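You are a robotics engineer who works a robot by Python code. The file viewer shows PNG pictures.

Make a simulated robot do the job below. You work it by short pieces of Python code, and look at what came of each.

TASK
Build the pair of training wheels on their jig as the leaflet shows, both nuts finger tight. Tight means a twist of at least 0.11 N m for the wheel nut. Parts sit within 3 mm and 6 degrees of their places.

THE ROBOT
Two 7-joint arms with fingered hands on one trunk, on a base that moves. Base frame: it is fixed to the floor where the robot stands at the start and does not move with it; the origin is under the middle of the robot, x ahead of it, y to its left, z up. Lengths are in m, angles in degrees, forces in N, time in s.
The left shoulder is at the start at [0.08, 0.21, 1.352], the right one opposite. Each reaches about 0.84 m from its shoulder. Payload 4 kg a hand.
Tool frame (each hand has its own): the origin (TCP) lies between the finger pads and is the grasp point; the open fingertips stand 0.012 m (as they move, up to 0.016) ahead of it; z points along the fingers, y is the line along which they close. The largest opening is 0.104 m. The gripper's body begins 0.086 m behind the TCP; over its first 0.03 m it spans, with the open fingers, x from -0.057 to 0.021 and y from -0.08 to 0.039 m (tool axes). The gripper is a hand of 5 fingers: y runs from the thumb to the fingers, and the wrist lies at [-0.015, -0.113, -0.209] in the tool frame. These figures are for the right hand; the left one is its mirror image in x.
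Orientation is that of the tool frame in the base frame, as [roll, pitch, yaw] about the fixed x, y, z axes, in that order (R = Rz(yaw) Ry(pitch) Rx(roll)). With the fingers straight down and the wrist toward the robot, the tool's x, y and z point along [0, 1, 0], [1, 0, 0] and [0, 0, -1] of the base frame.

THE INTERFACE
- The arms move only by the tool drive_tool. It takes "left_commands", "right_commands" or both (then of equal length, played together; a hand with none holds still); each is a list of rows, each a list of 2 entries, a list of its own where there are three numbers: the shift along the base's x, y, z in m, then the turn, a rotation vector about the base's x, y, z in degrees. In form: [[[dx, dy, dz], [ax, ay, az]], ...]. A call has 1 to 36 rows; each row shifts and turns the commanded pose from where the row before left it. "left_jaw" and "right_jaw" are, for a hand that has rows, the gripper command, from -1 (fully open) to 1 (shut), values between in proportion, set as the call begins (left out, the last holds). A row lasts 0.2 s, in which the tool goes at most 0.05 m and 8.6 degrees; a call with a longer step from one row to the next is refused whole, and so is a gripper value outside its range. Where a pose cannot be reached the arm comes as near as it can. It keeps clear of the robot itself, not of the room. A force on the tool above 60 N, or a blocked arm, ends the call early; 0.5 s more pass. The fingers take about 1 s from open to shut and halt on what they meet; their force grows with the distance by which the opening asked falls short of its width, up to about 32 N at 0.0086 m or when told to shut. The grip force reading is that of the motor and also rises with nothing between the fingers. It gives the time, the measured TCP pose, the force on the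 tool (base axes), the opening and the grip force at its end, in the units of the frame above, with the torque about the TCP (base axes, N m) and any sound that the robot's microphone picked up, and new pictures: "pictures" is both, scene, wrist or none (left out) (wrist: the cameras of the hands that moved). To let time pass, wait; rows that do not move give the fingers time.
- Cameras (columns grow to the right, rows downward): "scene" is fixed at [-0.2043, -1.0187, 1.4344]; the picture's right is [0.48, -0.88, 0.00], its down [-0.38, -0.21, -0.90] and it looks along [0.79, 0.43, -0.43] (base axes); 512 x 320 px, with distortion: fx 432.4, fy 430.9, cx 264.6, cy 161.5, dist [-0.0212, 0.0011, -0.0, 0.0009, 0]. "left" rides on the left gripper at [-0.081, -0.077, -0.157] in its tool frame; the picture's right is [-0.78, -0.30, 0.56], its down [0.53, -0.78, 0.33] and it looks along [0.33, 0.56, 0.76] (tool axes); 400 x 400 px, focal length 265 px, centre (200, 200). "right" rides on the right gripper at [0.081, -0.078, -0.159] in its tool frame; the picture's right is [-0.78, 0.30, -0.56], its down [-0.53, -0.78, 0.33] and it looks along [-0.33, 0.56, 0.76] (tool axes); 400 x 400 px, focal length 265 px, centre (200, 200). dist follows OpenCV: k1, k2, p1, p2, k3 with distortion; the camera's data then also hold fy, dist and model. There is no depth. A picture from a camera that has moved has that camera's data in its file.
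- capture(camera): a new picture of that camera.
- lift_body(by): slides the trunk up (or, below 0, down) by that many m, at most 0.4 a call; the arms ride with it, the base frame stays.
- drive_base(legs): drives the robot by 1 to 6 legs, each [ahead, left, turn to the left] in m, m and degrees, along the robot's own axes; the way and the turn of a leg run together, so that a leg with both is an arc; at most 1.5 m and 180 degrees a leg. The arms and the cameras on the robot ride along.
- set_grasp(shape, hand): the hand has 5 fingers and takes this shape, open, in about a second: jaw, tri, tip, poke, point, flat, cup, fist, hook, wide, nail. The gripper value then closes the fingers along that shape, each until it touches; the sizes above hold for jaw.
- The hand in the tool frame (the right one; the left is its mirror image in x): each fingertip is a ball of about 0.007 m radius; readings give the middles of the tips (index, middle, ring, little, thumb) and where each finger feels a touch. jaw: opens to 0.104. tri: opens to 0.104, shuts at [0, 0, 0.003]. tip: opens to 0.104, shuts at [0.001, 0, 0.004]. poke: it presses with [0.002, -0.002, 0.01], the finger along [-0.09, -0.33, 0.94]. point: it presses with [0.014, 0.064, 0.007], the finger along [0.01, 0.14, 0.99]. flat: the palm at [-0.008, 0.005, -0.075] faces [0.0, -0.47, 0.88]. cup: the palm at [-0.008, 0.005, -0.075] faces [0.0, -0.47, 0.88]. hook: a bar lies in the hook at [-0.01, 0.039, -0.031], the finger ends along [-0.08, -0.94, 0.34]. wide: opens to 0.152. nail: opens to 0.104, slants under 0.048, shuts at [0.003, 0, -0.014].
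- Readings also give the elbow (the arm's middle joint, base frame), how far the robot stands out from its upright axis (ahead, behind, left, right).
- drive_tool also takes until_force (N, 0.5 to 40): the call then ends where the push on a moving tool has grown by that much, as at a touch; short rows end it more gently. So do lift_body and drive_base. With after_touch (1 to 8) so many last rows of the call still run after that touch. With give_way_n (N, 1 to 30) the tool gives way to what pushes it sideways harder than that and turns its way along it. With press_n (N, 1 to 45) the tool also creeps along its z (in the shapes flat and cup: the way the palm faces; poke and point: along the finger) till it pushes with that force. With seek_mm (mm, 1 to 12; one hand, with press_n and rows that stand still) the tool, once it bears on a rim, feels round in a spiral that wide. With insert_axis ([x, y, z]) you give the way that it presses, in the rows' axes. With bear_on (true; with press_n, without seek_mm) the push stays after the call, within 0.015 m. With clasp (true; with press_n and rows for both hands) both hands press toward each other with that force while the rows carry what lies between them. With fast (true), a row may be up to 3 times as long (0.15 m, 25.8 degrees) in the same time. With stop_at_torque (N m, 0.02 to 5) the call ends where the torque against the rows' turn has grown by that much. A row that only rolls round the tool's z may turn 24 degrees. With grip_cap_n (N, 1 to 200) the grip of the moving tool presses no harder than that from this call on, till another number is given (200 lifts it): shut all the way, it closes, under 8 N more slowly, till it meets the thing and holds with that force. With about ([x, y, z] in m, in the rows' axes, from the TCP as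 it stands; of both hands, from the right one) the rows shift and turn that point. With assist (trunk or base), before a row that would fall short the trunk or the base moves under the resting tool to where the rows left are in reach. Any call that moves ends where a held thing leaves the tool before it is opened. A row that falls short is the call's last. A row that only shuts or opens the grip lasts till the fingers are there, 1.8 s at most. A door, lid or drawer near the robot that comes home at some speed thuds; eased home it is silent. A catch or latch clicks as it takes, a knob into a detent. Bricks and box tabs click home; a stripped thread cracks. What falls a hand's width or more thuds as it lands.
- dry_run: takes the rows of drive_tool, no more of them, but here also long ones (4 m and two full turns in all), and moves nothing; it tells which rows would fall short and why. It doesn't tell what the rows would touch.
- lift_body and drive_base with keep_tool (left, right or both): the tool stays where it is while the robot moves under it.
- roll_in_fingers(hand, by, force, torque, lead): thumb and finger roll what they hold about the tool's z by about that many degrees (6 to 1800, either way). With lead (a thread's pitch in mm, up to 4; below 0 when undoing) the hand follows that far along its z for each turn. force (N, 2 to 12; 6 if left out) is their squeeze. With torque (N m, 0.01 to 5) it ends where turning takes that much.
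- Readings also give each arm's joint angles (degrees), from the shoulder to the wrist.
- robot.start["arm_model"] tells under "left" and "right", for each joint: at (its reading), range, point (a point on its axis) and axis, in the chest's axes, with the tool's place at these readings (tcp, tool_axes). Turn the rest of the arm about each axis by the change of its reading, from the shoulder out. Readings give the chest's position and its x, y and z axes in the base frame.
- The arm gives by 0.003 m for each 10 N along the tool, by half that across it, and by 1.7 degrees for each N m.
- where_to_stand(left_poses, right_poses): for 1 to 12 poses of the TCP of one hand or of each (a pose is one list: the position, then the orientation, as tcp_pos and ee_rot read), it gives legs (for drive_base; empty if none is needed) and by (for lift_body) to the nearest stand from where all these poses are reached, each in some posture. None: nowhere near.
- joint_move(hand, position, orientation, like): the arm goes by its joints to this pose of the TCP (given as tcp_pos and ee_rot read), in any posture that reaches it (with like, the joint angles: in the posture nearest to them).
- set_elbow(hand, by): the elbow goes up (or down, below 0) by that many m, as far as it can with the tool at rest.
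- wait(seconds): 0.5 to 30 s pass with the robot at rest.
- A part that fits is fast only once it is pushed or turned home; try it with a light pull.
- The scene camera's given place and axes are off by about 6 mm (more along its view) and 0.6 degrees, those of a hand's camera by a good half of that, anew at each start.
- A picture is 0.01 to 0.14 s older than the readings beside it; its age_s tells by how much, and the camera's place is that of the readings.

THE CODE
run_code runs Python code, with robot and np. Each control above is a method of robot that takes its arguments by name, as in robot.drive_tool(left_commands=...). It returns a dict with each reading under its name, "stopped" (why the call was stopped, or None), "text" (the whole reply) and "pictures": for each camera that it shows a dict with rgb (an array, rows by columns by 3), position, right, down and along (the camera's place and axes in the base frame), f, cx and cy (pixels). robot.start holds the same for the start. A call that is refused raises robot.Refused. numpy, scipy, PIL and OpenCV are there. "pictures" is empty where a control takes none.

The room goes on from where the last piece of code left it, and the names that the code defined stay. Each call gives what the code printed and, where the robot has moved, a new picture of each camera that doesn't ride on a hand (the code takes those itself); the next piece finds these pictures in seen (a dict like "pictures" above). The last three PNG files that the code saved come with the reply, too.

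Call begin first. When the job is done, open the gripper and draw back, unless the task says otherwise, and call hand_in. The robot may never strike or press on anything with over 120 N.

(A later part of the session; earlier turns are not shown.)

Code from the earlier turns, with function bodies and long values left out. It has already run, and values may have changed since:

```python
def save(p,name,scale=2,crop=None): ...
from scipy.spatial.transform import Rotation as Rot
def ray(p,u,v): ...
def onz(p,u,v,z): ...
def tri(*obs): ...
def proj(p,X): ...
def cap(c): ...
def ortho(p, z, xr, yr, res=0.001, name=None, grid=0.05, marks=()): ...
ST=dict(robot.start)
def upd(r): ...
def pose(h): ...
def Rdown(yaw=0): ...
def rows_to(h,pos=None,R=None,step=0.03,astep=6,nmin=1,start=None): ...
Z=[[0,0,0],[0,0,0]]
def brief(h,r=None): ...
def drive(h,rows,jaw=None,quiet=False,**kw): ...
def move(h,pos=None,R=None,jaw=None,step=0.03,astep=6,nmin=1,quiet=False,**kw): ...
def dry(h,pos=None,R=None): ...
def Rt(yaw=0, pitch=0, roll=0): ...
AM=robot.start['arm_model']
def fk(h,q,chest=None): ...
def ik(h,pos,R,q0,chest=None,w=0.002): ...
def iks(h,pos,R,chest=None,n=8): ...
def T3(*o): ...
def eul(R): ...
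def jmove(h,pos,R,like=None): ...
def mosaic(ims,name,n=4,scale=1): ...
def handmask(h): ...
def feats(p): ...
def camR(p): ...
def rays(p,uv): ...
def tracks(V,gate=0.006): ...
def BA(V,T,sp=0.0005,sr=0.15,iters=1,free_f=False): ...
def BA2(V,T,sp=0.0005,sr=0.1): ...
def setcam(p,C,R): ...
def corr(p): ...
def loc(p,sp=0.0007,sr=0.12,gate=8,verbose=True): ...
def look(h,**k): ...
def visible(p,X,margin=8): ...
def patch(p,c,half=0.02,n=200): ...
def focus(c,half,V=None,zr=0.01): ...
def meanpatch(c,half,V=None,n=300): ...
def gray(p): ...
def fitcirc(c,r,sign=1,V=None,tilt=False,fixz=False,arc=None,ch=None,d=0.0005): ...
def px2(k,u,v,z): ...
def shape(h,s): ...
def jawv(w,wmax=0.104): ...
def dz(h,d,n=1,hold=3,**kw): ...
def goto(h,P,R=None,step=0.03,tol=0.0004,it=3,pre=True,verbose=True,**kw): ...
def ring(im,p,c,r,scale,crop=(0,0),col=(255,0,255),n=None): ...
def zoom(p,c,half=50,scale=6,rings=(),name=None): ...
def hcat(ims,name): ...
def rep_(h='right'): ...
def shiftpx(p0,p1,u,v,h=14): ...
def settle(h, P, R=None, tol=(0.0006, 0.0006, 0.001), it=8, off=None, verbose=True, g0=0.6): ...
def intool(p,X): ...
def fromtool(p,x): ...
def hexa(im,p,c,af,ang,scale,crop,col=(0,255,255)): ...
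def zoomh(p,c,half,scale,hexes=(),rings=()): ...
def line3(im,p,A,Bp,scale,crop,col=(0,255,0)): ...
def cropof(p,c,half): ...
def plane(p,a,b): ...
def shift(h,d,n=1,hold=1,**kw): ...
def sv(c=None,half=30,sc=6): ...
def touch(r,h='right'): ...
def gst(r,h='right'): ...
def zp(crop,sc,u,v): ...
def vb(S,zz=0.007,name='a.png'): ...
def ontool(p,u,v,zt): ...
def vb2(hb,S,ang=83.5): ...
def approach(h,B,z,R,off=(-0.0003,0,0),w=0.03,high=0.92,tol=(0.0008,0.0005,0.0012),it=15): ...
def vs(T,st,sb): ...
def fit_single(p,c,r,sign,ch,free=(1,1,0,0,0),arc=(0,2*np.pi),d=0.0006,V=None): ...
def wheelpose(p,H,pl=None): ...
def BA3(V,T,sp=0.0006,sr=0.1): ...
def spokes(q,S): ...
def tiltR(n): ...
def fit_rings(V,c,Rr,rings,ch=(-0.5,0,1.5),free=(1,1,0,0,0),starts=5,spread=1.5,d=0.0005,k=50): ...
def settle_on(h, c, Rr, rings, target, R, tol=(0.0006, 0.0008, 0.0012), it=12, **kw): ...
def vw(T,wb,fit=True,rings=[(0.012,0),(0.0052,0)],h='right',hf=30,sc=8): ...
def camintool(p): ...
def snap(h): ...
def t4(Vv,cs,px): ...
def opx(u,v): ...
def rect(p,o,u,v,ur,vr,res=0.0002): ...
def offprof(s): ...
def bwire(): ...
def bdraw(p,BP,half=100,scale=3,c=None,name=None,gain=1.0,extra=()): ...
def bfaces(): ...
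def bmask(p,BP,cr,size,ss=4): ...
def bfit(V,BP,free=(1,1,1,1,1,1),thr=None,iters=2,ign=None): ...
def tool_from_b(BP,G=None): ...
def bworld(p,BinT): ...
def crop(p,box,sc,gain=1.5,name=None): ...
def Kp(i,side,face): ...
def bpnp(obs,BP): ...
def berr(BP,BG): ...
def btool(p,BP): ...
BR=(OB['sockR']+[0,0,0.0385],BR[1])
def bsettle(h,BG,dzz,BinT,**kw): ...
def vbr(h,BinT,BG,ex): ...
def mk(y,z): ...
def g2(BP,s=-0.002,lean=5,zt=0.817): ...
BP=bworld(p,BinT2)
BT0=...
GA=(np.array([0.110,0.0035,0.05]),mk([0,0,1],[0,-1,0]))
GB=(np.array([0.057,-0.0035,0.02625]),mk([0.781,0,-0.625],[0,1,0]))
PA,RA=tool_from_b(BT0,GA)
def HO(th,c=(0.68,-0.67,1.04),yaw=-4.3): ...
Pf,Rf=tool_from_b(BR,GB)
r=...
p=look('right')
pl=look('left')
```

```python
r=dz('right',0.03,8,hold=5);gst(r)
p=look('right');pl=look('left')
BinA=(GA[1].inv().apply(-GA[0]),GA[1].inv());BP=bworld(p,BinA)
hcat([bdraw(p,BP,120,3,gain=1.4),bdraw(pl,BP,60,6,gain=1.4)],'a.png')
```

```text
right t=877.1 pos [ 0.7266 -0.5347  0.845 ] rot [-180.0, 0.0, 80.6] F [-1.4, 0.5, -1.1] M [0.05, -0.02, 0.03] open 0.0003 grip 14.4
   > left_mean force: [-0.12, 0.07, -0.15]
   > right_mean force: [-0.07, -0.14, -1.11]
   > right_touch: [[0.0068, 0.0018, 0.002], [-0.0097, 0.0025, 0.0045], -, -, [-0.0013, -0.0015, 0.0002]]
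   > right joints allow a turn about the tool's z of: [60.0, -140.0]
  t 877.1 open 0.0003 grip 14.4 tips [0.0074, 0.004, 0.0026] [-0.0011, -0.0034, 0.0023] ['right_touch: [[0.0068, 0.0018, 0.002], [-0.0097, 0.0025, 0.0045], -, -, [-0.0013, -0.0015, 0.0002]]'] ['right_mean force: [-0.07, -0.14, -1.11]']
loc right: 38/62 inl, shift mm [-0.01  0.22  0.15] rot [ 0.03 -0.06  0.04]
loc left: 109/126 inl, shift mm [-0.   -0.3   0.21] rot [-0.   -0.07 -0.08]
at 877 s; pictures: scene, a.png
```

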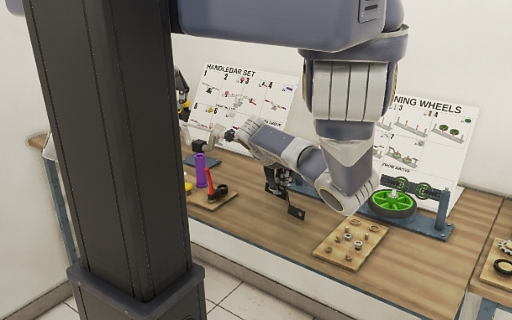

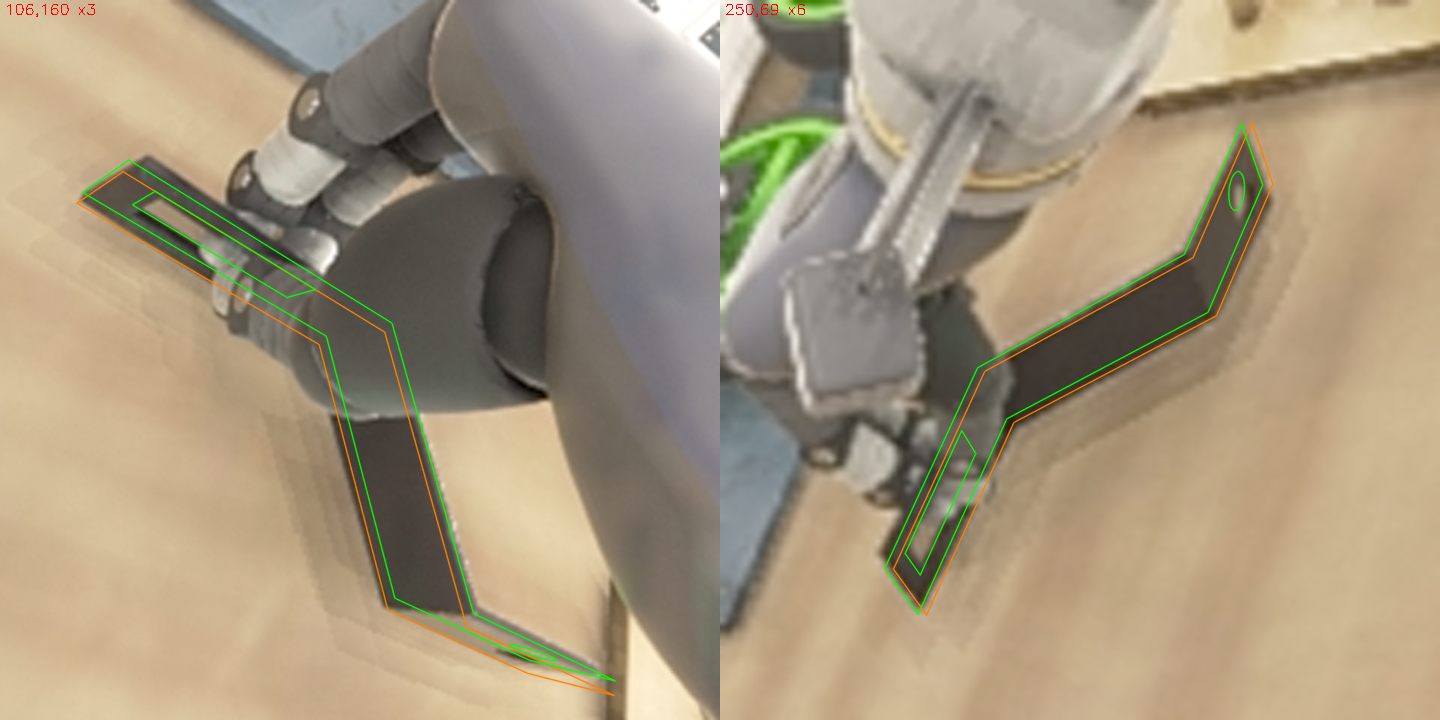

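```python
Bh=HO(20,(0.66,-0.67,1.04));PAh,RAh=tool_from_b(Bh,GA);PBh,RBh=tool_from_b(Bh,GB)
print(PAh,PBh)
rowsA=rows_to('right',[0.71,-0.57,0.96],RA,0.05,8)+rows_to('right',PAh,RAh,0.05,8,start=(np.array([0.71,-0.57,0.96]),RA))
print(robot.dry_run(right_commands=rowsA)['text'])
PB0=PBh-RBh.apply([0,0,0.10])+[0,0,0.04]
rowsB=rows_to('left',PB0,RBh,0.05,8)+rows_to('left',PBh,RBh,0.05,8,start=(PB0,RBh))
print(len(rowsB),robot.dry_run(left_commands=rowsB)['text'])
def track(h,rows,q=None,start=None,every=2):
    P,R=start or pose(h);q=np.array(ST[h+'_joint angles']) if q is None else q
    for i,(d,rv) in enumerate(rows):
        P=P+d;R=Rot.from_rotvec(rv,degrees=True)*R;q,e=ik(h,P,R,q)
        if i%every==0 or i==len(rows)-1:
            m=1 if h=='right' else -1
            print(i,np.round(q),'e%.2f'%e,'tcp',np.round(P,2),'elb',np.round(fk(h,q)[2][3],2),'wr',np.round(P+R.apply([-0.015*m,-0.113,-0.209]),2),'cam',np.round(P+R.apply([0.081*m,-0.078,-0.159]),2))
    return q
track('right',rowsA,every=3);track('left',rowsB,every=2);
```

```text
[ 0.7172 -0.6813  1.0358] [ 0.66 -0.67  1.04]
every row is in reach
right fingertips at the last pose, as now bent (base frame): [[0.725, -0.68, 1.036], [0.709, -0.678, 1.03], [0.687, -0.745, 1.033], [0.675, -0.749, 1.031], [0.715, -0.68, 1.041]]
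14 left hand would fall short: row 9, 10, 11, 12, 13, 14 (row 9: the arm would meet the other arm; short by 0.013 m and 4.0 degrees; the last pose is in reach with the trunk moved by 0.05 m; with assist the robot looks for a place from which the rows are in reach)
left fingertips at the last pose, as now bent (base frame): [[0.662, -0.674, 1.061], [0.677, -0.675, 1.051], [0.683, -0.617, 1.022], [0.692, -0.61, 1.016], [0.651, -0.673, 1.026]]
0 [-42.  30. -13.  70. -25. -80.  60.] e0.00 tcp [ 0.72 -0.55  0.88] elb [ 0.42 -0.77  1.02] wr [ 0.61 -0.54  1.09] cam [ 0.66 -0.45  1.04]
3 [-65.  33.  28.  87. -34. -88.  40.] e0.00 tcp [ 0.71 -0.58  0.97] elb [ 0.38 -0.71  1.03] wr [ 0.61 -0.59  1.18] cam [ 0.66 -0.5   1.14]
6 [-75.  45.  62.  93. -34. -88.  30.] e0.00 tcp [ 0.71 -0.6   0.98] elb [ 0.37 -0.65  1.07] wr [ 0.64 -0.66  1.2 ] cam [ 0.7  -0.57  1.17]
9 [-70.  78.  99.  96. -49. -79.   9.] e0.00 tcp [ 0.71 -0.63  1.  ] elb [ 0.41 -0.57  1.23] wr [ 0.66 -0.74  1.2 ] cam [ 0.74 -0.66  1.19]
12 [-58.  83. 108.  96. -46. -89.  10.] e0.00 tcp [ 0.72 -0.65  1.01] elb [ 0.48 -0.59  1.26] wr [ 0.66 -0.81  1.18] cam [ 0.76 -0.75  1.18]
15 [-45.  87. 118.  96. -45. -98.  14.] e0.00 tcp [ 0.72 -0.67  1.03] elb [ 0.53 -0.64  1.29] wr [ 0.66 -0.87  1.15] cam [ 0.76 -0.82  1.15]
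16 [ -41.   88.  122.   96.  -45. -100.   15.] e0.00 tcp [ 0.72 -0.68  1.04] elb [ 0.54 -0.65  1.29] wr [ 0.65 -0.89  1.14] cam [ 0.75 -0.84  1.14]
0 [  93.   45.  -52.   99.   93. -101.  -50.] e0.00 tcp [ 0.64 -0.3   1.08] elb [ 0.33 -0.22  1.07] wr [ 0.57 -0.15  1.25] cam [ 0.52 -0.25  1.22]
2 [  88.   35.  -48.   98.   98. -101.  -48.] e0.00 tcp [ 0.65 -0.35  1.08] elb [ 0.35 -0.26  1.04] wr [ 0.58 -0.16  1.2 ] cam [ 0.52 -0.26  1.2 ]
4 [  81.   25.  -42.   96.  100. -102.  -46.] e0.00 tcp [ 0.65 -0.41  1.08] elb [ 0.36 -0.32  1.01] wr [ 0.59 -0.19  1.15] cam [ 0.53 -0.28  1.17]
6 [  69.   14.  -34.   93.  104. -100.  -48.] e0.00 tcp [ 0.66 -0.46  1.08] elb [ 0.36 -0.37  1.  ] wr [ 0.61 -0.23  1.09] cam [ 0.55 -0.31  1.14]
8 [ 54.   7. -26.  87. 110. -95. -52.] e0.00 tcp [ 0.66 -0.52  1.08] elb [ 0.35 -0.41  0.99] wr [ 0.62 -0.29  1.03] cam [ 0.56 -0.35  1.1 ]
10 [ 33.   4. -17.  79. 122. -89. -61.] e0.00 tcp [ 0.67 -0.57  1.08] elb [ 0.34 -0.42  0.99] wr [ 0.64 -0.36  0.98] cam [ 0.57 -0.4   1.06]
12 [-30.   2.  36.  76. 122. -83. -71.] e0.00 tcp [ 0.66 -0.64  1.05] elb [ 0.33 -0.43  0.99] wr [ 0.63 -0.42  0.95] cam [ 0.56 -0.47  1.03]
13 [-39.   3.  39.  73. 124. -80. -77.] e0.00 tcp [ 0.66 -0.67  1.04] elb [ 0.34 -0.43  0.99] wr [ 0.63 -0.46  0.94] cam [ 0.56 -0.5   1.02]
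at 877 s; pictures: scene
```

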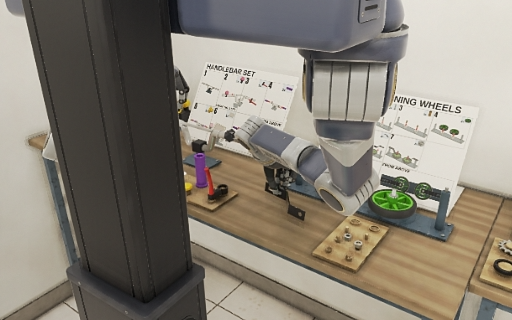

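```python
Bh=HO(20,(0.66,-0.68,1.06));PAh,RAh=tool_from_b(Bh,GA);PBh,RBh=tool_from_b(Bh,GB)
r=move('right',[0.71,-0.58,0.96],RA,step=0.015);gst(r)
r=move('right',[0.70,-0.70,1.03],RA,step=0.015);gst(r);print(ST['right_joint angles'],ST['right_elbow'])
dry('right',PAh,RAh)
p=look('right');BP=bworld(p,BinA);bdraw(p,BP,120,3,gain=1.4,name='a.png');
```

```text
right t=879.3 pos [ 0.7118 -0.5801  0.9625] rot [180.0, 0.0, 81.0] F [-0.2, 0.1, -0.4] M [0.06, -0.05, 0.03] open 0.0003 grip 14.0
   > right_touch: [[0.0081, 0.0014, 0.002], [-0.0112, 0.0006, 0.0044], -, -, [-0.0018, -0.0003, -0.0002]]
   > right joints allow a turn about the tool's z of: [40.0, -190.0]
  t 879.3 open 0.0003 grip 14.0 tips [0.0079, 0.0031, 0.0032] [-0.001, -0.0047, 0.002] ['right_touch: [[0.0081, 0.0014, 0.002], [-0.0112, 0.0006, 0.0044], -, -, [-0.0018, -0.0003, -0.0002]]'] []
right t=881.7 pos [ 0.6972 -0.7003  1.0302] rot [179.9, 0.0, 81.0] F [-0.3, 0.6, -0.9] M [0.05, -0.03, -0.04] open 0.0003 grip 14.3
   > right_touch: [[0.0079, 0.001, 0.0006], [-0.0139, 0.0004, 0.0042], -, -, [-0.0017, -0.0013, 0.0005]]
   > right joints allow a turn about the tool's z of: [10.0, -230.0]
  t 881.7 open 0.0003 grip 14.3 tips [0.0079, 0.0031, 0.0032] [-0.0021, -0.0048, 0.0025] ['right_touch: [[0.0079, 0.001, 0.0006], [-0.0139, 0.0004, 0.0042], -, -, [-0.0017, -0.0013, 0.0005]]'] []
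[5.5, 34.1, -49.7, 109.8, -1.9, -107.3, 48.3] [0.4638, -0.8894, 1.0404]
every row is in reach
right fingertips at the last pose, as now bent (base frame): [[0.727, -0.689, 1.055], [0.707, -0.687, 1.048], [0.688, -0.754, 1.051], [0.676, -0.758, 1.049], [0.714, -0.689, 1.06]]
loc right: 202/235 inl, shift mm [-0.49  0.35 -0.3 ] rot [-0.01 -0.02  0.03]
at 882 s; pictures: scene, a.png
```

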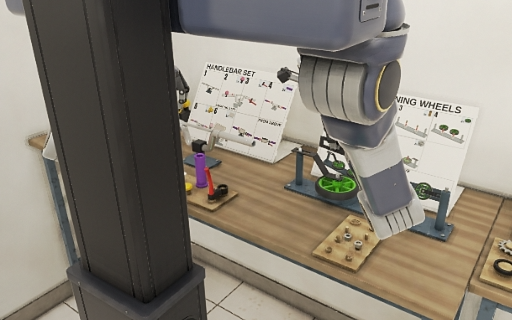

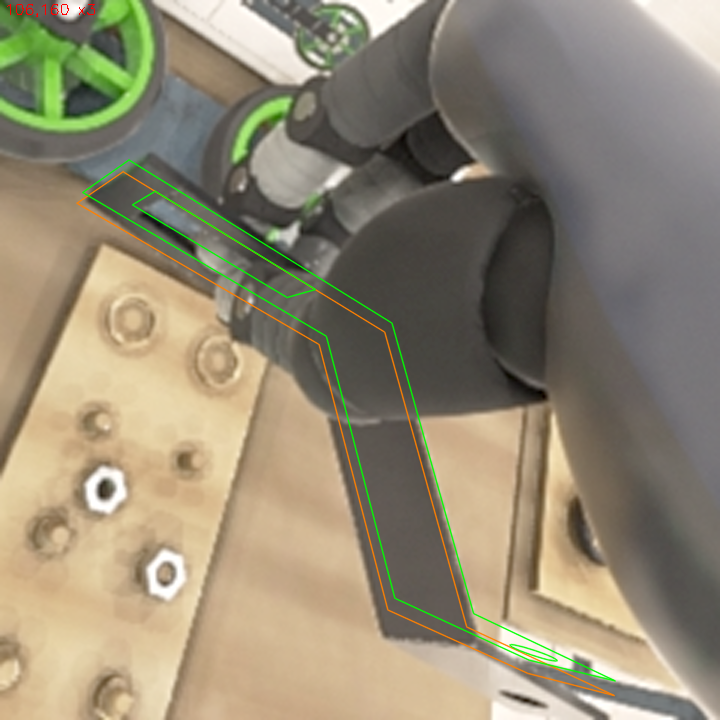

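```python
print(ST['right_fingertips'])
from scipy.spatial.transform import Slerp
sl=Slerp([0,1],Rot.concatenate([RA,RAh]))
r=move('right',[0.71,-0.68,1.04],sl(0.5),step=0.015,astep=4);gst(r);print(ST['right_fingertips'],ST['right_joint angles'],ST['right_elbow'])
p=look('right');BP=bworld(p,BinA);bdraw(p,BP,200,2,gain=1.4,name='a.png');
```

```text
[[0.0079, 0.0031, 0.0032], [-0.0128, 0.0032, 0.0036], [-0.0251, -0.0046, -0.0657], [-0.0374, -0.0052, -0.0699], [-0.0021, -0.0048, 0.0025]]
right t=884.9 pos [ 0.7111 -0.6815  1.039 ] rot [-140.4, -26.9, 43.8] F [0.0, 0.1, -0.9] M [-0.01, -0.05, 0.03] open 0.0003 grip 13.6
   > right_touch: [[0.0066, -0.002, 0.0012], [-0.0059, 0.003, 0.004], -, -, [-0.0014, -0.0015, 0.0015]]
   > right joints allow a turn about the tool's z of: [110.0, -220.0]
  t 884.9 open 0.0003 grip 13.6 tips [0.0073, 0.0016, 0.0023] [-0.002, -0.0047, 0.003] ['right_touch: [[0.0066, -0.002, 0.0012], [-0.0059, 0.003, 0.004], -, -, [-0.0014, -0.0015, 0.0015]]'] []
[[0.0073, 0.0016, 0.0023], [-0.0067, 0.0049, 0.004], [-0.0251, -0.0046, -0.0657], [-0.0374, -0.0052, -0.0699], [-0.002, -0.0047, 0.003]] [3.7, 32.3, -21.7, 101.1, 28.4, -106.0, 72.4] [0.4539, -0.8754, 1.0328]
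loc right: 123/154 inl, shift mm [-0.12 -0.   -0.7 ] rot [-0.07  0.07  0.08]
at 885 s; pictures: scene, a.png
```

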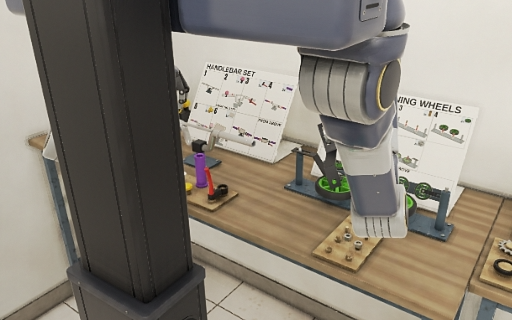

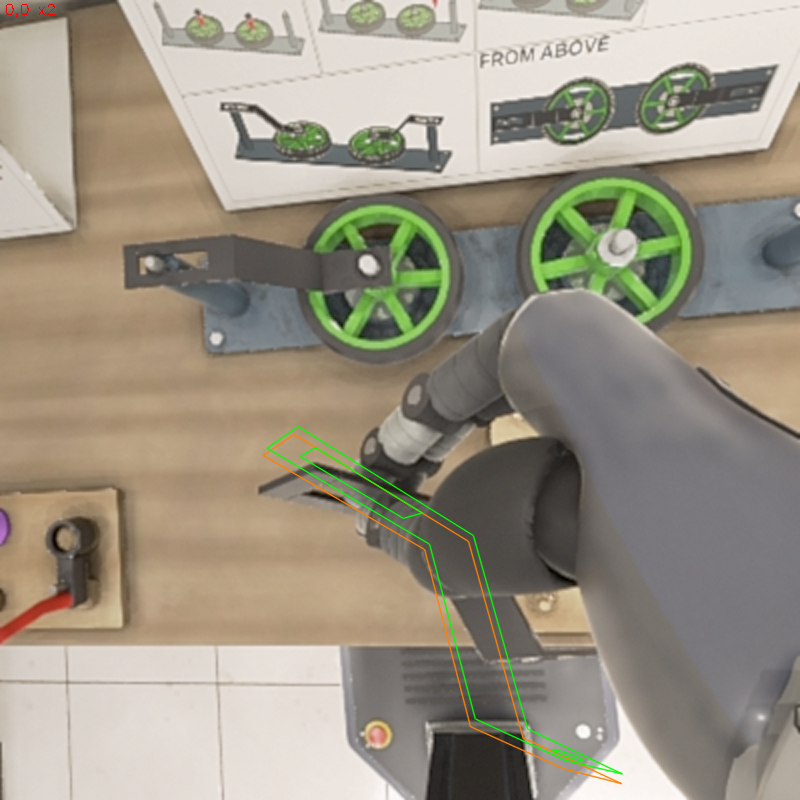

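```python
Bh=HO(108,(0.68,-0.66,1.0));PAh,RAh=tool_from_b(Bh,GA);print(PAh)
iks('right',PAh,RAh,n=3)
GB2=(np.array([0.057,-0.0035,0.02625]),mk([-0.781,0,0.625],[0,1,0]))
PBh,RBh=tool_from_b(Bh,GB2);iks('left',PBh,RBh,n=3)
d=dry('right',PAh,RAh)
if 'every row' in d['text']:
    r=move('right',PAh,RAh,step=0.015,astep=4);gst(r);print(ST['right_fingertips'],ST['right_joint angles'],ST['right_elbow'])
p=look('right');pl=look('left');BP=bworld(p,BinA);hcat([bdraw(p,BP,200,2,gain=1.4),bdraw(pl,BP,200,2,gain=1.4)],'a.png');
```

```text
[ 0.6857 -0.6674  1.0577]
[ 33.  -6. -29.  93. 101. -59. -24.] elbow [ 0.2695 -0.8257  1.0001]
[ 17.  -6. -15. 101.  64. -64.  44.] elbow [ 0.2966 -0.4335  0.9994]
[-33.  -7.  31. 101.  67. -60.  47.] elbow [ 0.2989 -0.405   0.9999]
[-10.  -6.  10. 101.  65. -62.  46.] elbow [ 0.2975 -0.4192  0.9994]
every row is in reach
right fingertips at the last pose, as now bent (base frame): [[0.685, -0.664, 1.066], [0.693, -0.662, 1.055], [0.685, -0.731, 1.034], [0.686, -0.736, 1.022], [0.682, -0.663, 1.056]]
right t=889.1 pos [ 0.6858 -0.6657  1.0589] rot [89.2, -72.0, 176.1] F [0.0, 1.0, -1.5] M [0.0, -0.03, 0.0] open 0.0003 grip 14.4
   > right_touch: [[0.0064, -0.0005, -0.0002], [-0.0079, 0.0012, 0.0029], -, -, [-0.0012, -0.002, 0.0019]]
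   > right joints allow a turn about the tool's z of: [190.0, -140.0]
  t 889.1 open 0.0003 grip 14.4 tips [0.0072, 0.0038, 0.0028] [-0.0009, -0.0047, 0.0037] ['right_touch: [[0.0064, -0.0005, -0.0002], [-0.0079, 0.0012, 0.0029], -, -, [-0.0012, -0.002, 0.0019]]'] []
[[0.0072, 0.0038, 0.0028], [-0.0092, 0.0032, 0.0034], [-0.0251, -0.0046, -0.0657], [-0.0374, -0.0052, -0.0699], [-0.0009, -0.0047, 0.0037]] [15.3, -5.5, -14.1, 93.5, 103.0, -56.6, -24.0] [0.2656, -0.8359, 0.9984]
loc right: 66/71 inl, shift mm [ 0.21 -0.07  0.13] rot [ 0.07  0.05 -0.05]
loc left: 110/129 inl, shift mm [-0.   -0.18  0.28] rot [-0.02 -0.06 -0.09]
at 889 s; pictures: scene, a.png
```

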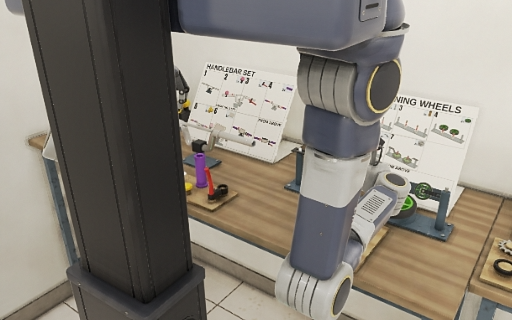

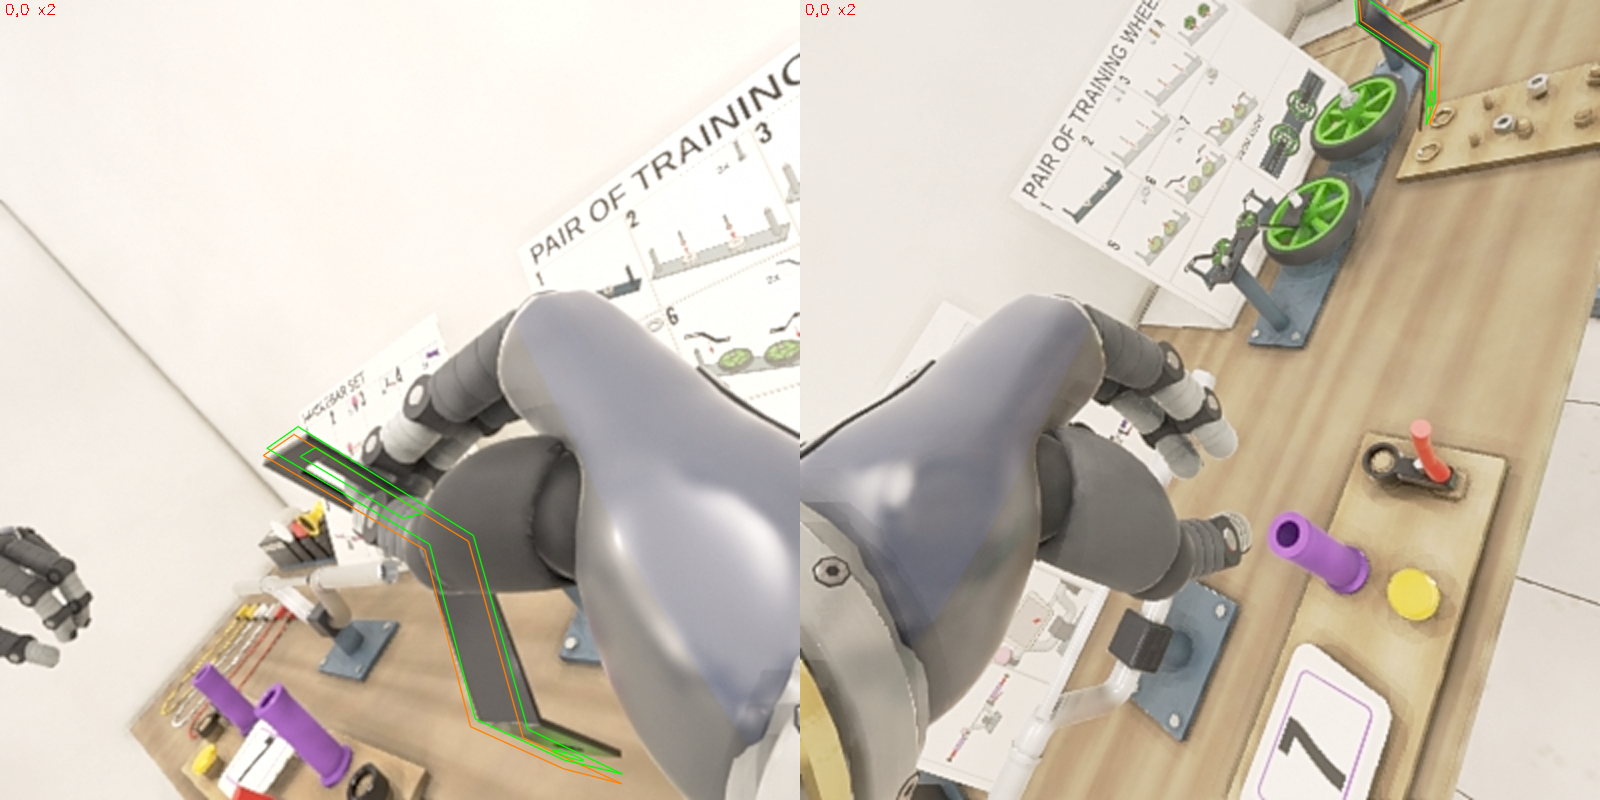

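```python
PB0=PBh-RBh.apply([0,0,0.06])
d=dry('left',PB0,RBh)
if 'every row' in d['text']:
    r=move('left',PB0,RBh,step=0.025,astep=6,jaw=jawv(0.024));print(ST['left_joint angles'],ST['left_elbow'])
p=look('right');pl=look('left');BP=bworld(p,BinA);hcat([bdraw(p,BP,130,3,gain=1.4),bdraw(pl,BP,130,3,gain=1.4)],'a.png');print(ST['right_fingertips'])
```

```text
every row is in reach
left fingertips at the last pose, as now bent (base frame): [[0.705, -0.606, 0.999], [0.695, -0.605, 0.984], [0.67, -0.544, 0.984], [0.664, -0.536, 0.975], [0.67, -0.603, 1.011]]
left t=893.4 pos [ 0.6867 -0.6004  1.002 ] rot [-89.9, 56.9, 175.7] F [0.7, 0.8, 0.8] M [-0.01, -0.01, -0.03] open 0.0215 grip 0.0
   > right_touch: [[0.0065, -0.0006, -0.0006], [-0.0079, 0.0012, 0.003], -, -, [-0.0008, -0.002, 0.0017]]
   > left joints allow a turn about the tool's z of: [140.0, -160.0]
[78.9, -7.7, -58.4, 100.5, 63.0, -81.8, 37.2] [0.3144, -0.4739, 0.9997]
loc right: 63/72 inl, shift mm [-0.56 -1.   -0.7 ] rot [-0.04  0.17 -0.17]
loc left: 157/187 inl, shift mm [ 0.41 -1.13  0.68] rot [-0.01 -0.15 -0.06]
[[0.0072, 0.0038, 0.0028], [-0.0092, 0.0032, 0.0034], [-0.0251, -0.0046, -0.0657], [-0.0374, -0.0052, -0.0699], [-0.0009, -0.0047, 0.0037]]
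at 893 s; pictures: scene, a.png
```

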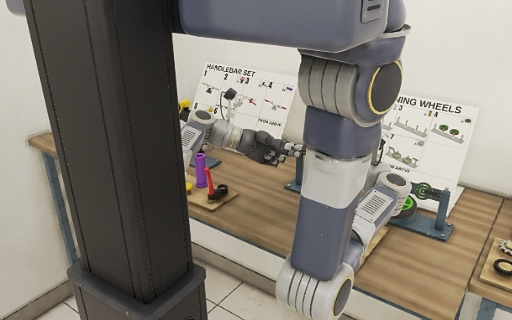

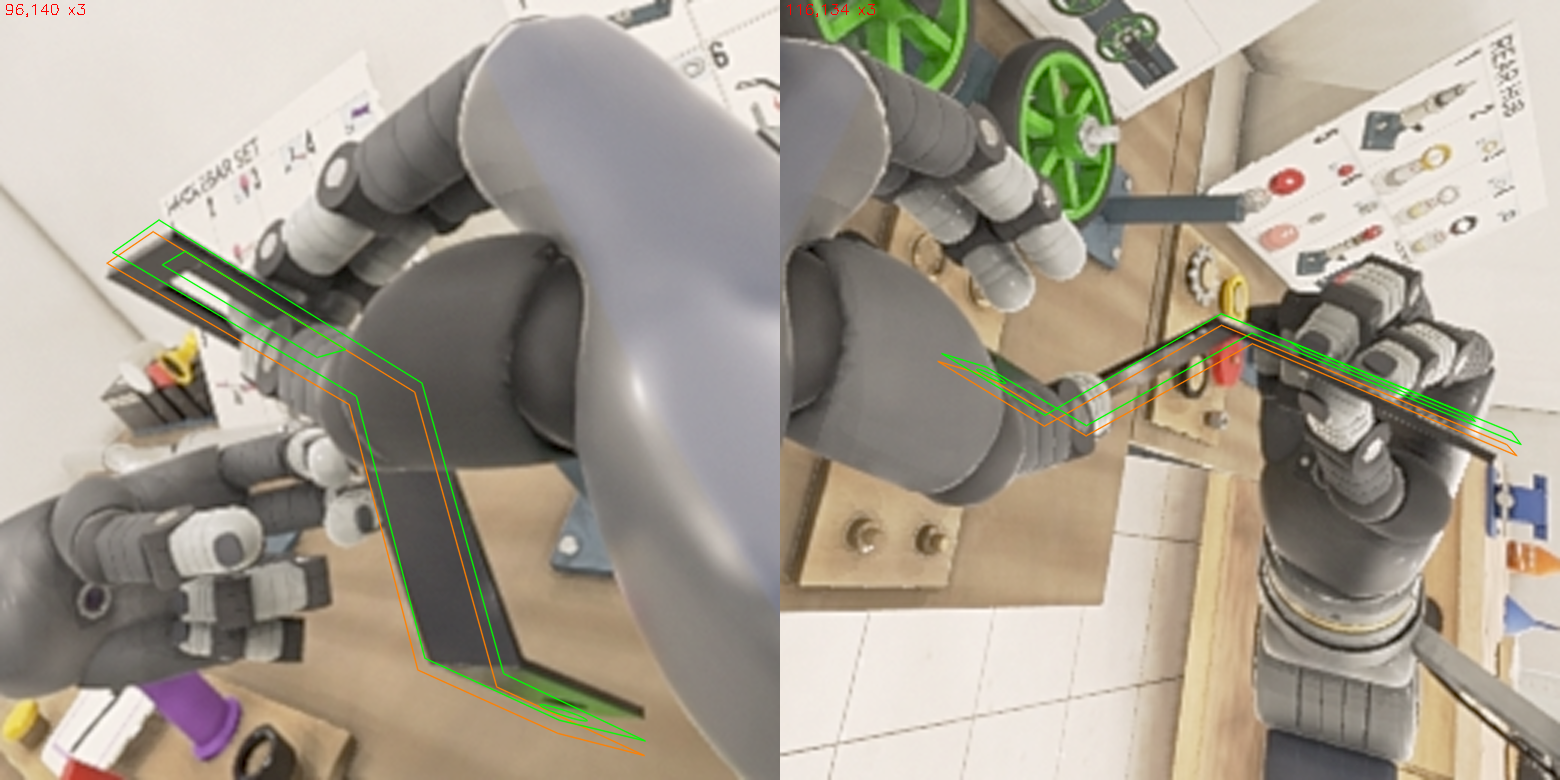

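```python
a=hcat([crop(p,(120,200,180,260),12,gain=1.8),crop(p,(225,330,325,390),12,gain=1.8)],'a.png')
crop(pl,(215,225,365,300),11,gain=1.8,name='b.png');
```

```text
at 893 s; pictures: a.png, b.png
```

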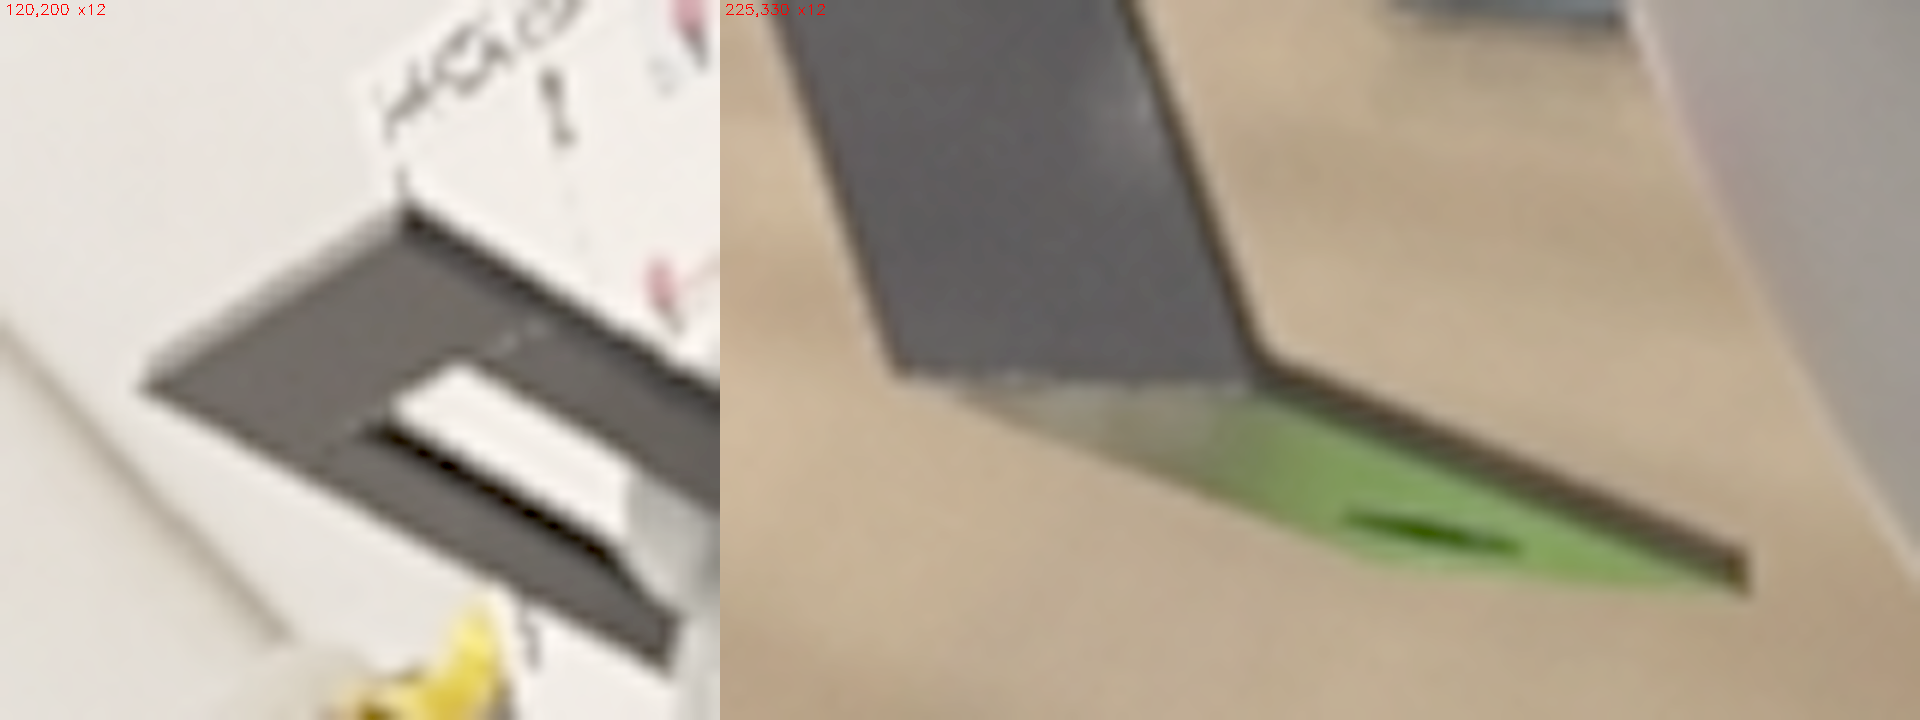

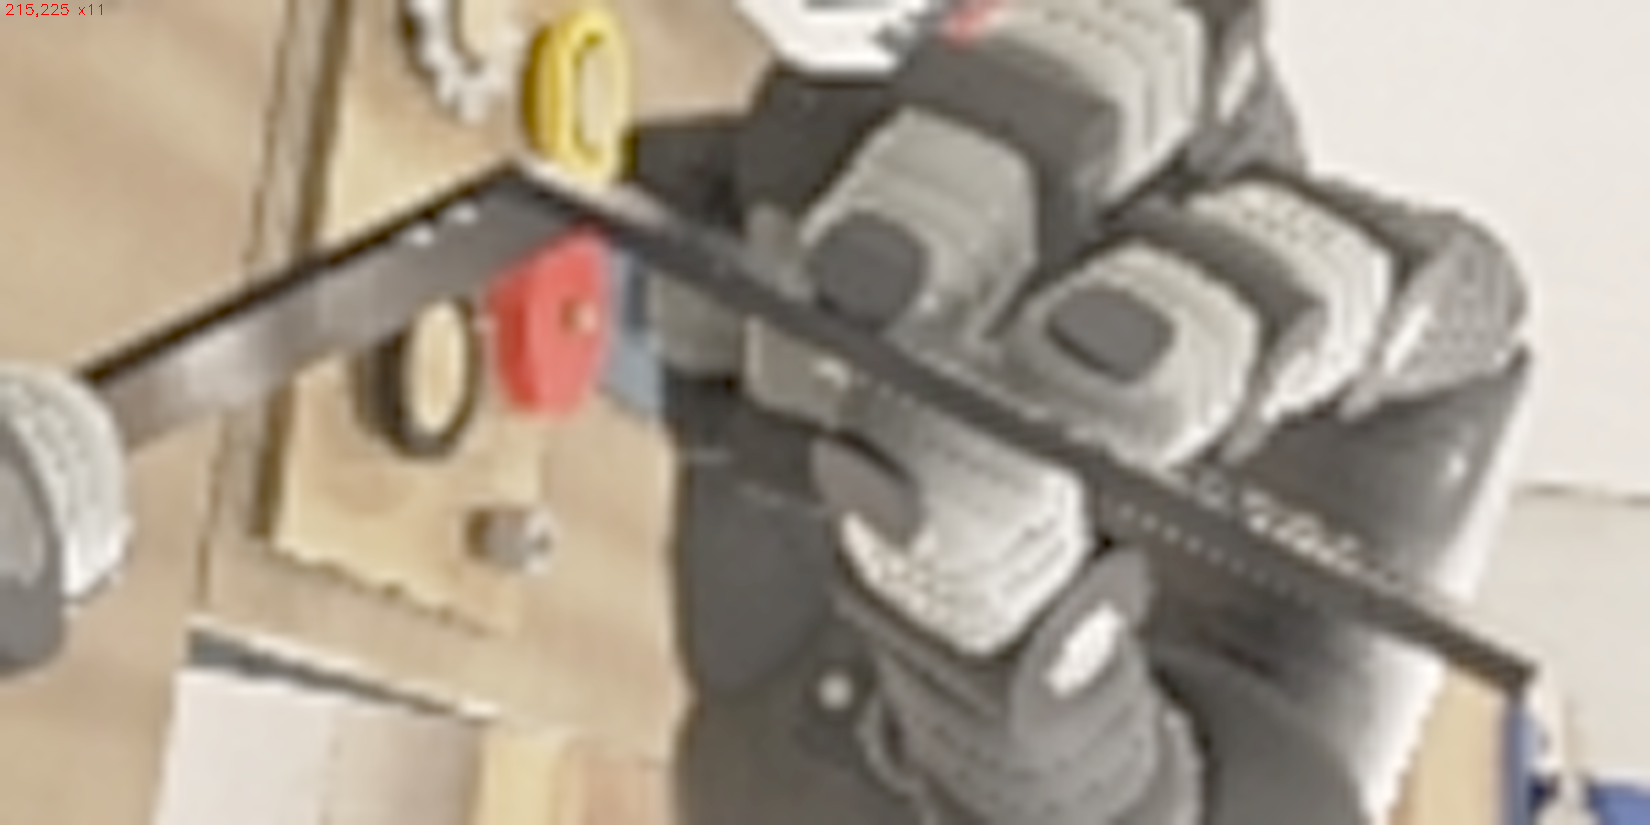

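```python
A=(120,200);Bq=(225,330);Cq=(215,225)
obs=[(p,Kp(3,1,1),zp(A,12,408,198)),(p,Kp(3,1,-1),zp(A,12,402,236)),(p,Kp(3,-1,-1),zp(A,12,133,388)),
(p,Kp(1,-1,-1),zp(Bq,12,893-720,378)),(p,Kp(1,1,1),zp(Bq,12,1275-720,356)),(p,Kp(0,1,1),zp(Bq,12,1748-720,550)),(p,Kp(0,1,-1),zp(Bq,12,1752-720,598)),
(pl,Kp(2,-1,1),zp(Cq,11,515,155)),(pl,Kp(3,-1,1),zp(Cq,11,1540,668))]
BP=bpnp(obs,BP);BinA2=btool(p,BP)
PB,RB=tool_from_b(BP,GB2);print(PB,RB.apply([0,0,1]),RB.apply([0,1,0]),PBh)
hcat([bdraw(p,BP,130,3,gain=1.4),bdraw(pl,BP,130,3,gain=1.4)],'a.png')
```

```text
pnp [ 6.8   2.44 -2.34  2.5  -3.93  7.69] res [[0.4, -0.3], [-0.5, 0.6], [0.9, 0.5], [0.4, 0.6], [-0.8, -0.7], [0.1, -0.3], [0.0, 0.4], [0.1, -0.1], [2.0, -0.0]]
[ 0.6828 -0.6592  1.0005] [ 0.054  -0.9974 -0.0469] [ 0.8661  0.0702 -0.495 ] [ 0.68 -0.66  1.  ]
at 893 s; pictures: a.png
```

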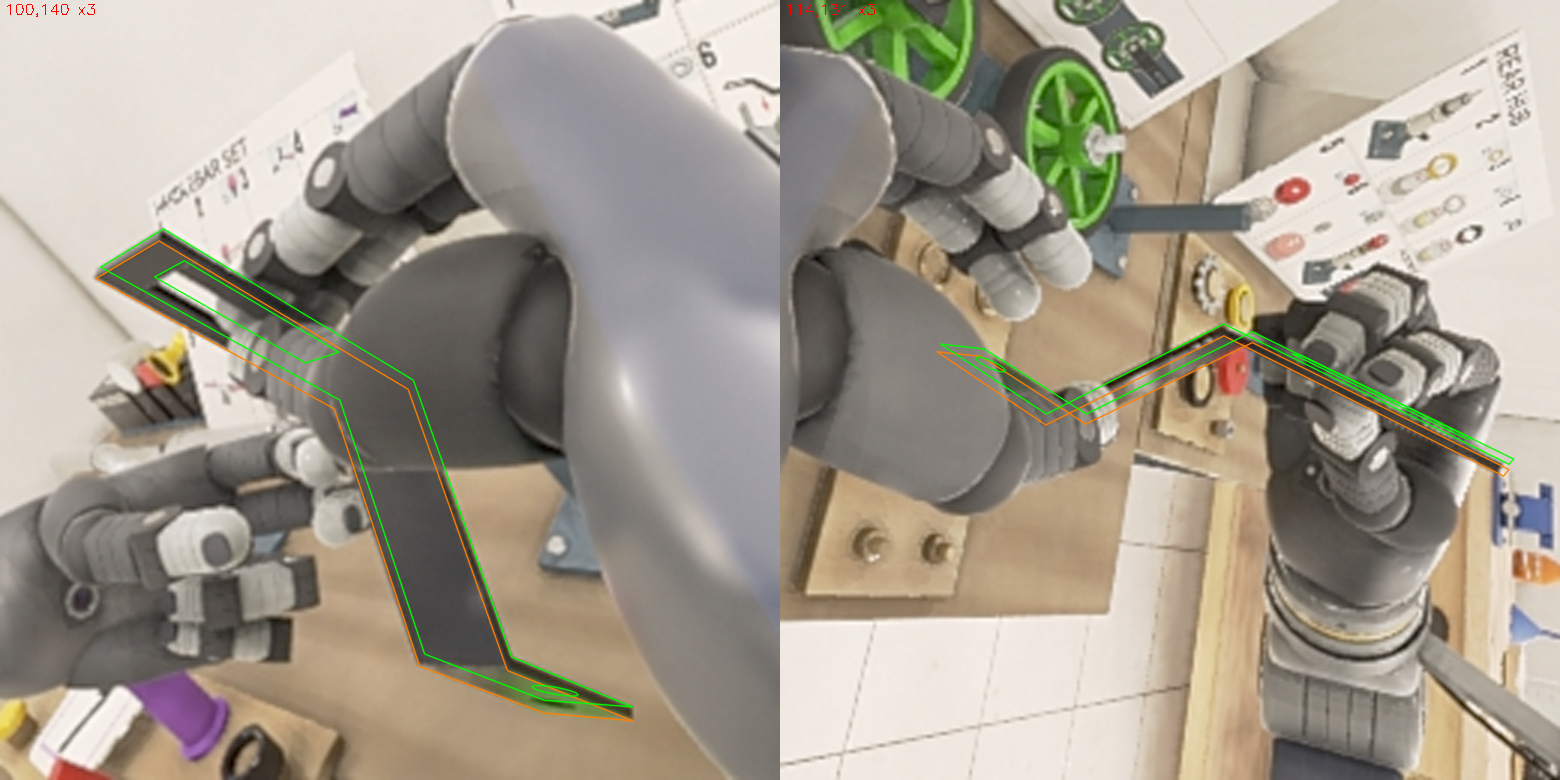

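```python
move('left',PB-RB.apply([0,0,0.032]),RB,step=0.01,astep=3)
pl=settle('left',PB-RB.apply([0,0,0.032]),RB,tol=(0.001,0.001,0.001),it=4)
dry('left',PB,RB)
p=look('right');BP=bworld(p,BinA2);print(intool(pl,tool_from_b(BP,GB2)[0]))
hcat([bdraw(p,BP,130,3,gain=1.4),bdraw(pl,BP,130,3,gain=1.4)],'a.png')
```

```text
left t=895.1 pos [ 0.6806 -0.6272  1.0021] rot [-95.6, 60.0, 178.2] F [0.1, -0.1, -0.5] M [-0.03, 0.04, 0.0] open 0.0215 grip 0.0
   > right_touch: [[0.0077, 0.0, 0.0001], [-0.0084, 0.0004, 0.0031], -, -, [-0.0008, -0.002, 0.0023]]
   > left joints allow a turn about the tool's z of: [80.0, -150.0]
settle left [ 0.6801 -0.6282  1.0028] [-0.1 -0.2  0. ] loc [[1.0, 0.9, -0.8]]
every row is in reach
left fingertips at the last pose, as now bent (base frame): [[0.704, -0.662, 0.998], [0.695, -0.662, 0.982], [0.661, -0.605, 0.984], [0.654, -0.598, 0.975], [0.666, -0.665, 1.009]]
loc right: 54/65 inl, shift mm [-0.53 -0.82 -0.7 ] rot [-0.    0.16 -0.16]
[-0.      0.0011  0.0313]
at 895 s; pictures: scene, a.png
```

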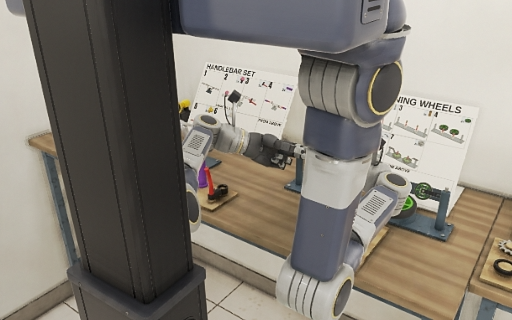

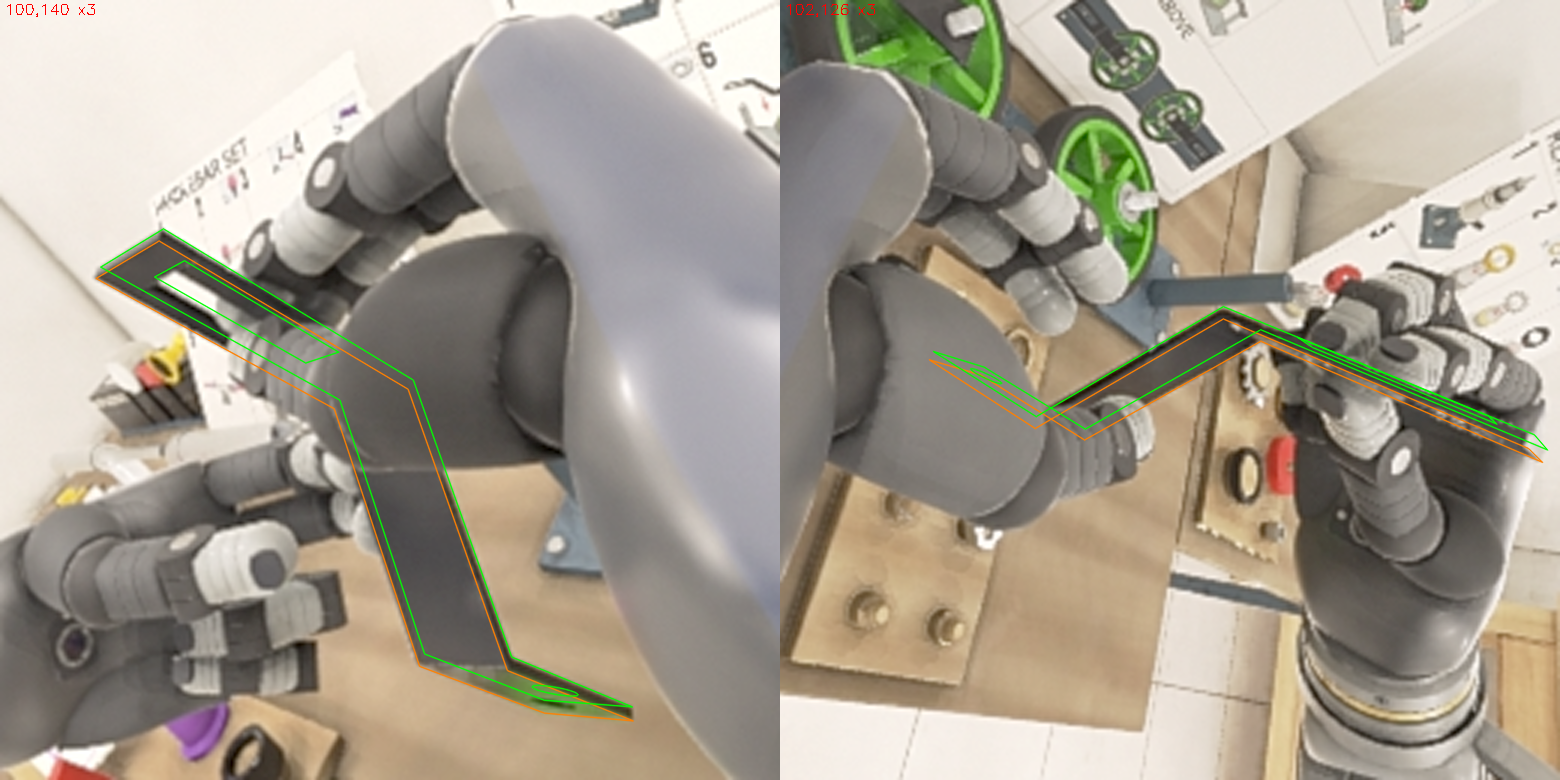

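```python
d=RB.apply([0,0.001,0.0315])
r=shift('left',d,8,hold=1,until_force=3)
pl=look('left');p=look('right');BP=bworld(p,BinA2);print(intool(pl,tool_from_b(BP,GB2)[0]))
hcat([bdraw(p,BP,130,3,gain=1.4),bdraw(pl,BP,130,3,gain=1.4)],'a.png')
```

```text
left t=897.1 pos [ 0.6832 -0.6598  1.0003] rot [-95.4, 60.0, 178.4] F [-0.8, -0.2, -0.1] M [0.01, 0.0, -0.01] open 0.0215 grip 0.1
   > right_touch: [[0.0072, 0.0015, 0.0004], [-0.0083, 0.0015, 0.0041], -, -, [-0.0023, -0.0025, 0.0024]]
   > left joints allow a turn about the tool's z of: [80.0, -40.0]
loc left: 195/225 inl, shift mm [-0.36 -0.18  0.66] rot [-0.15 -0.11  0.01]
loc right: 65/75 inl, shift mm [-0.11 -0.16 -0.58] rot [ 0.05  0.14 -0.06]
[-0.     -0.0015 -0.    ]
at 897 s; pictures: scene, a.png
```

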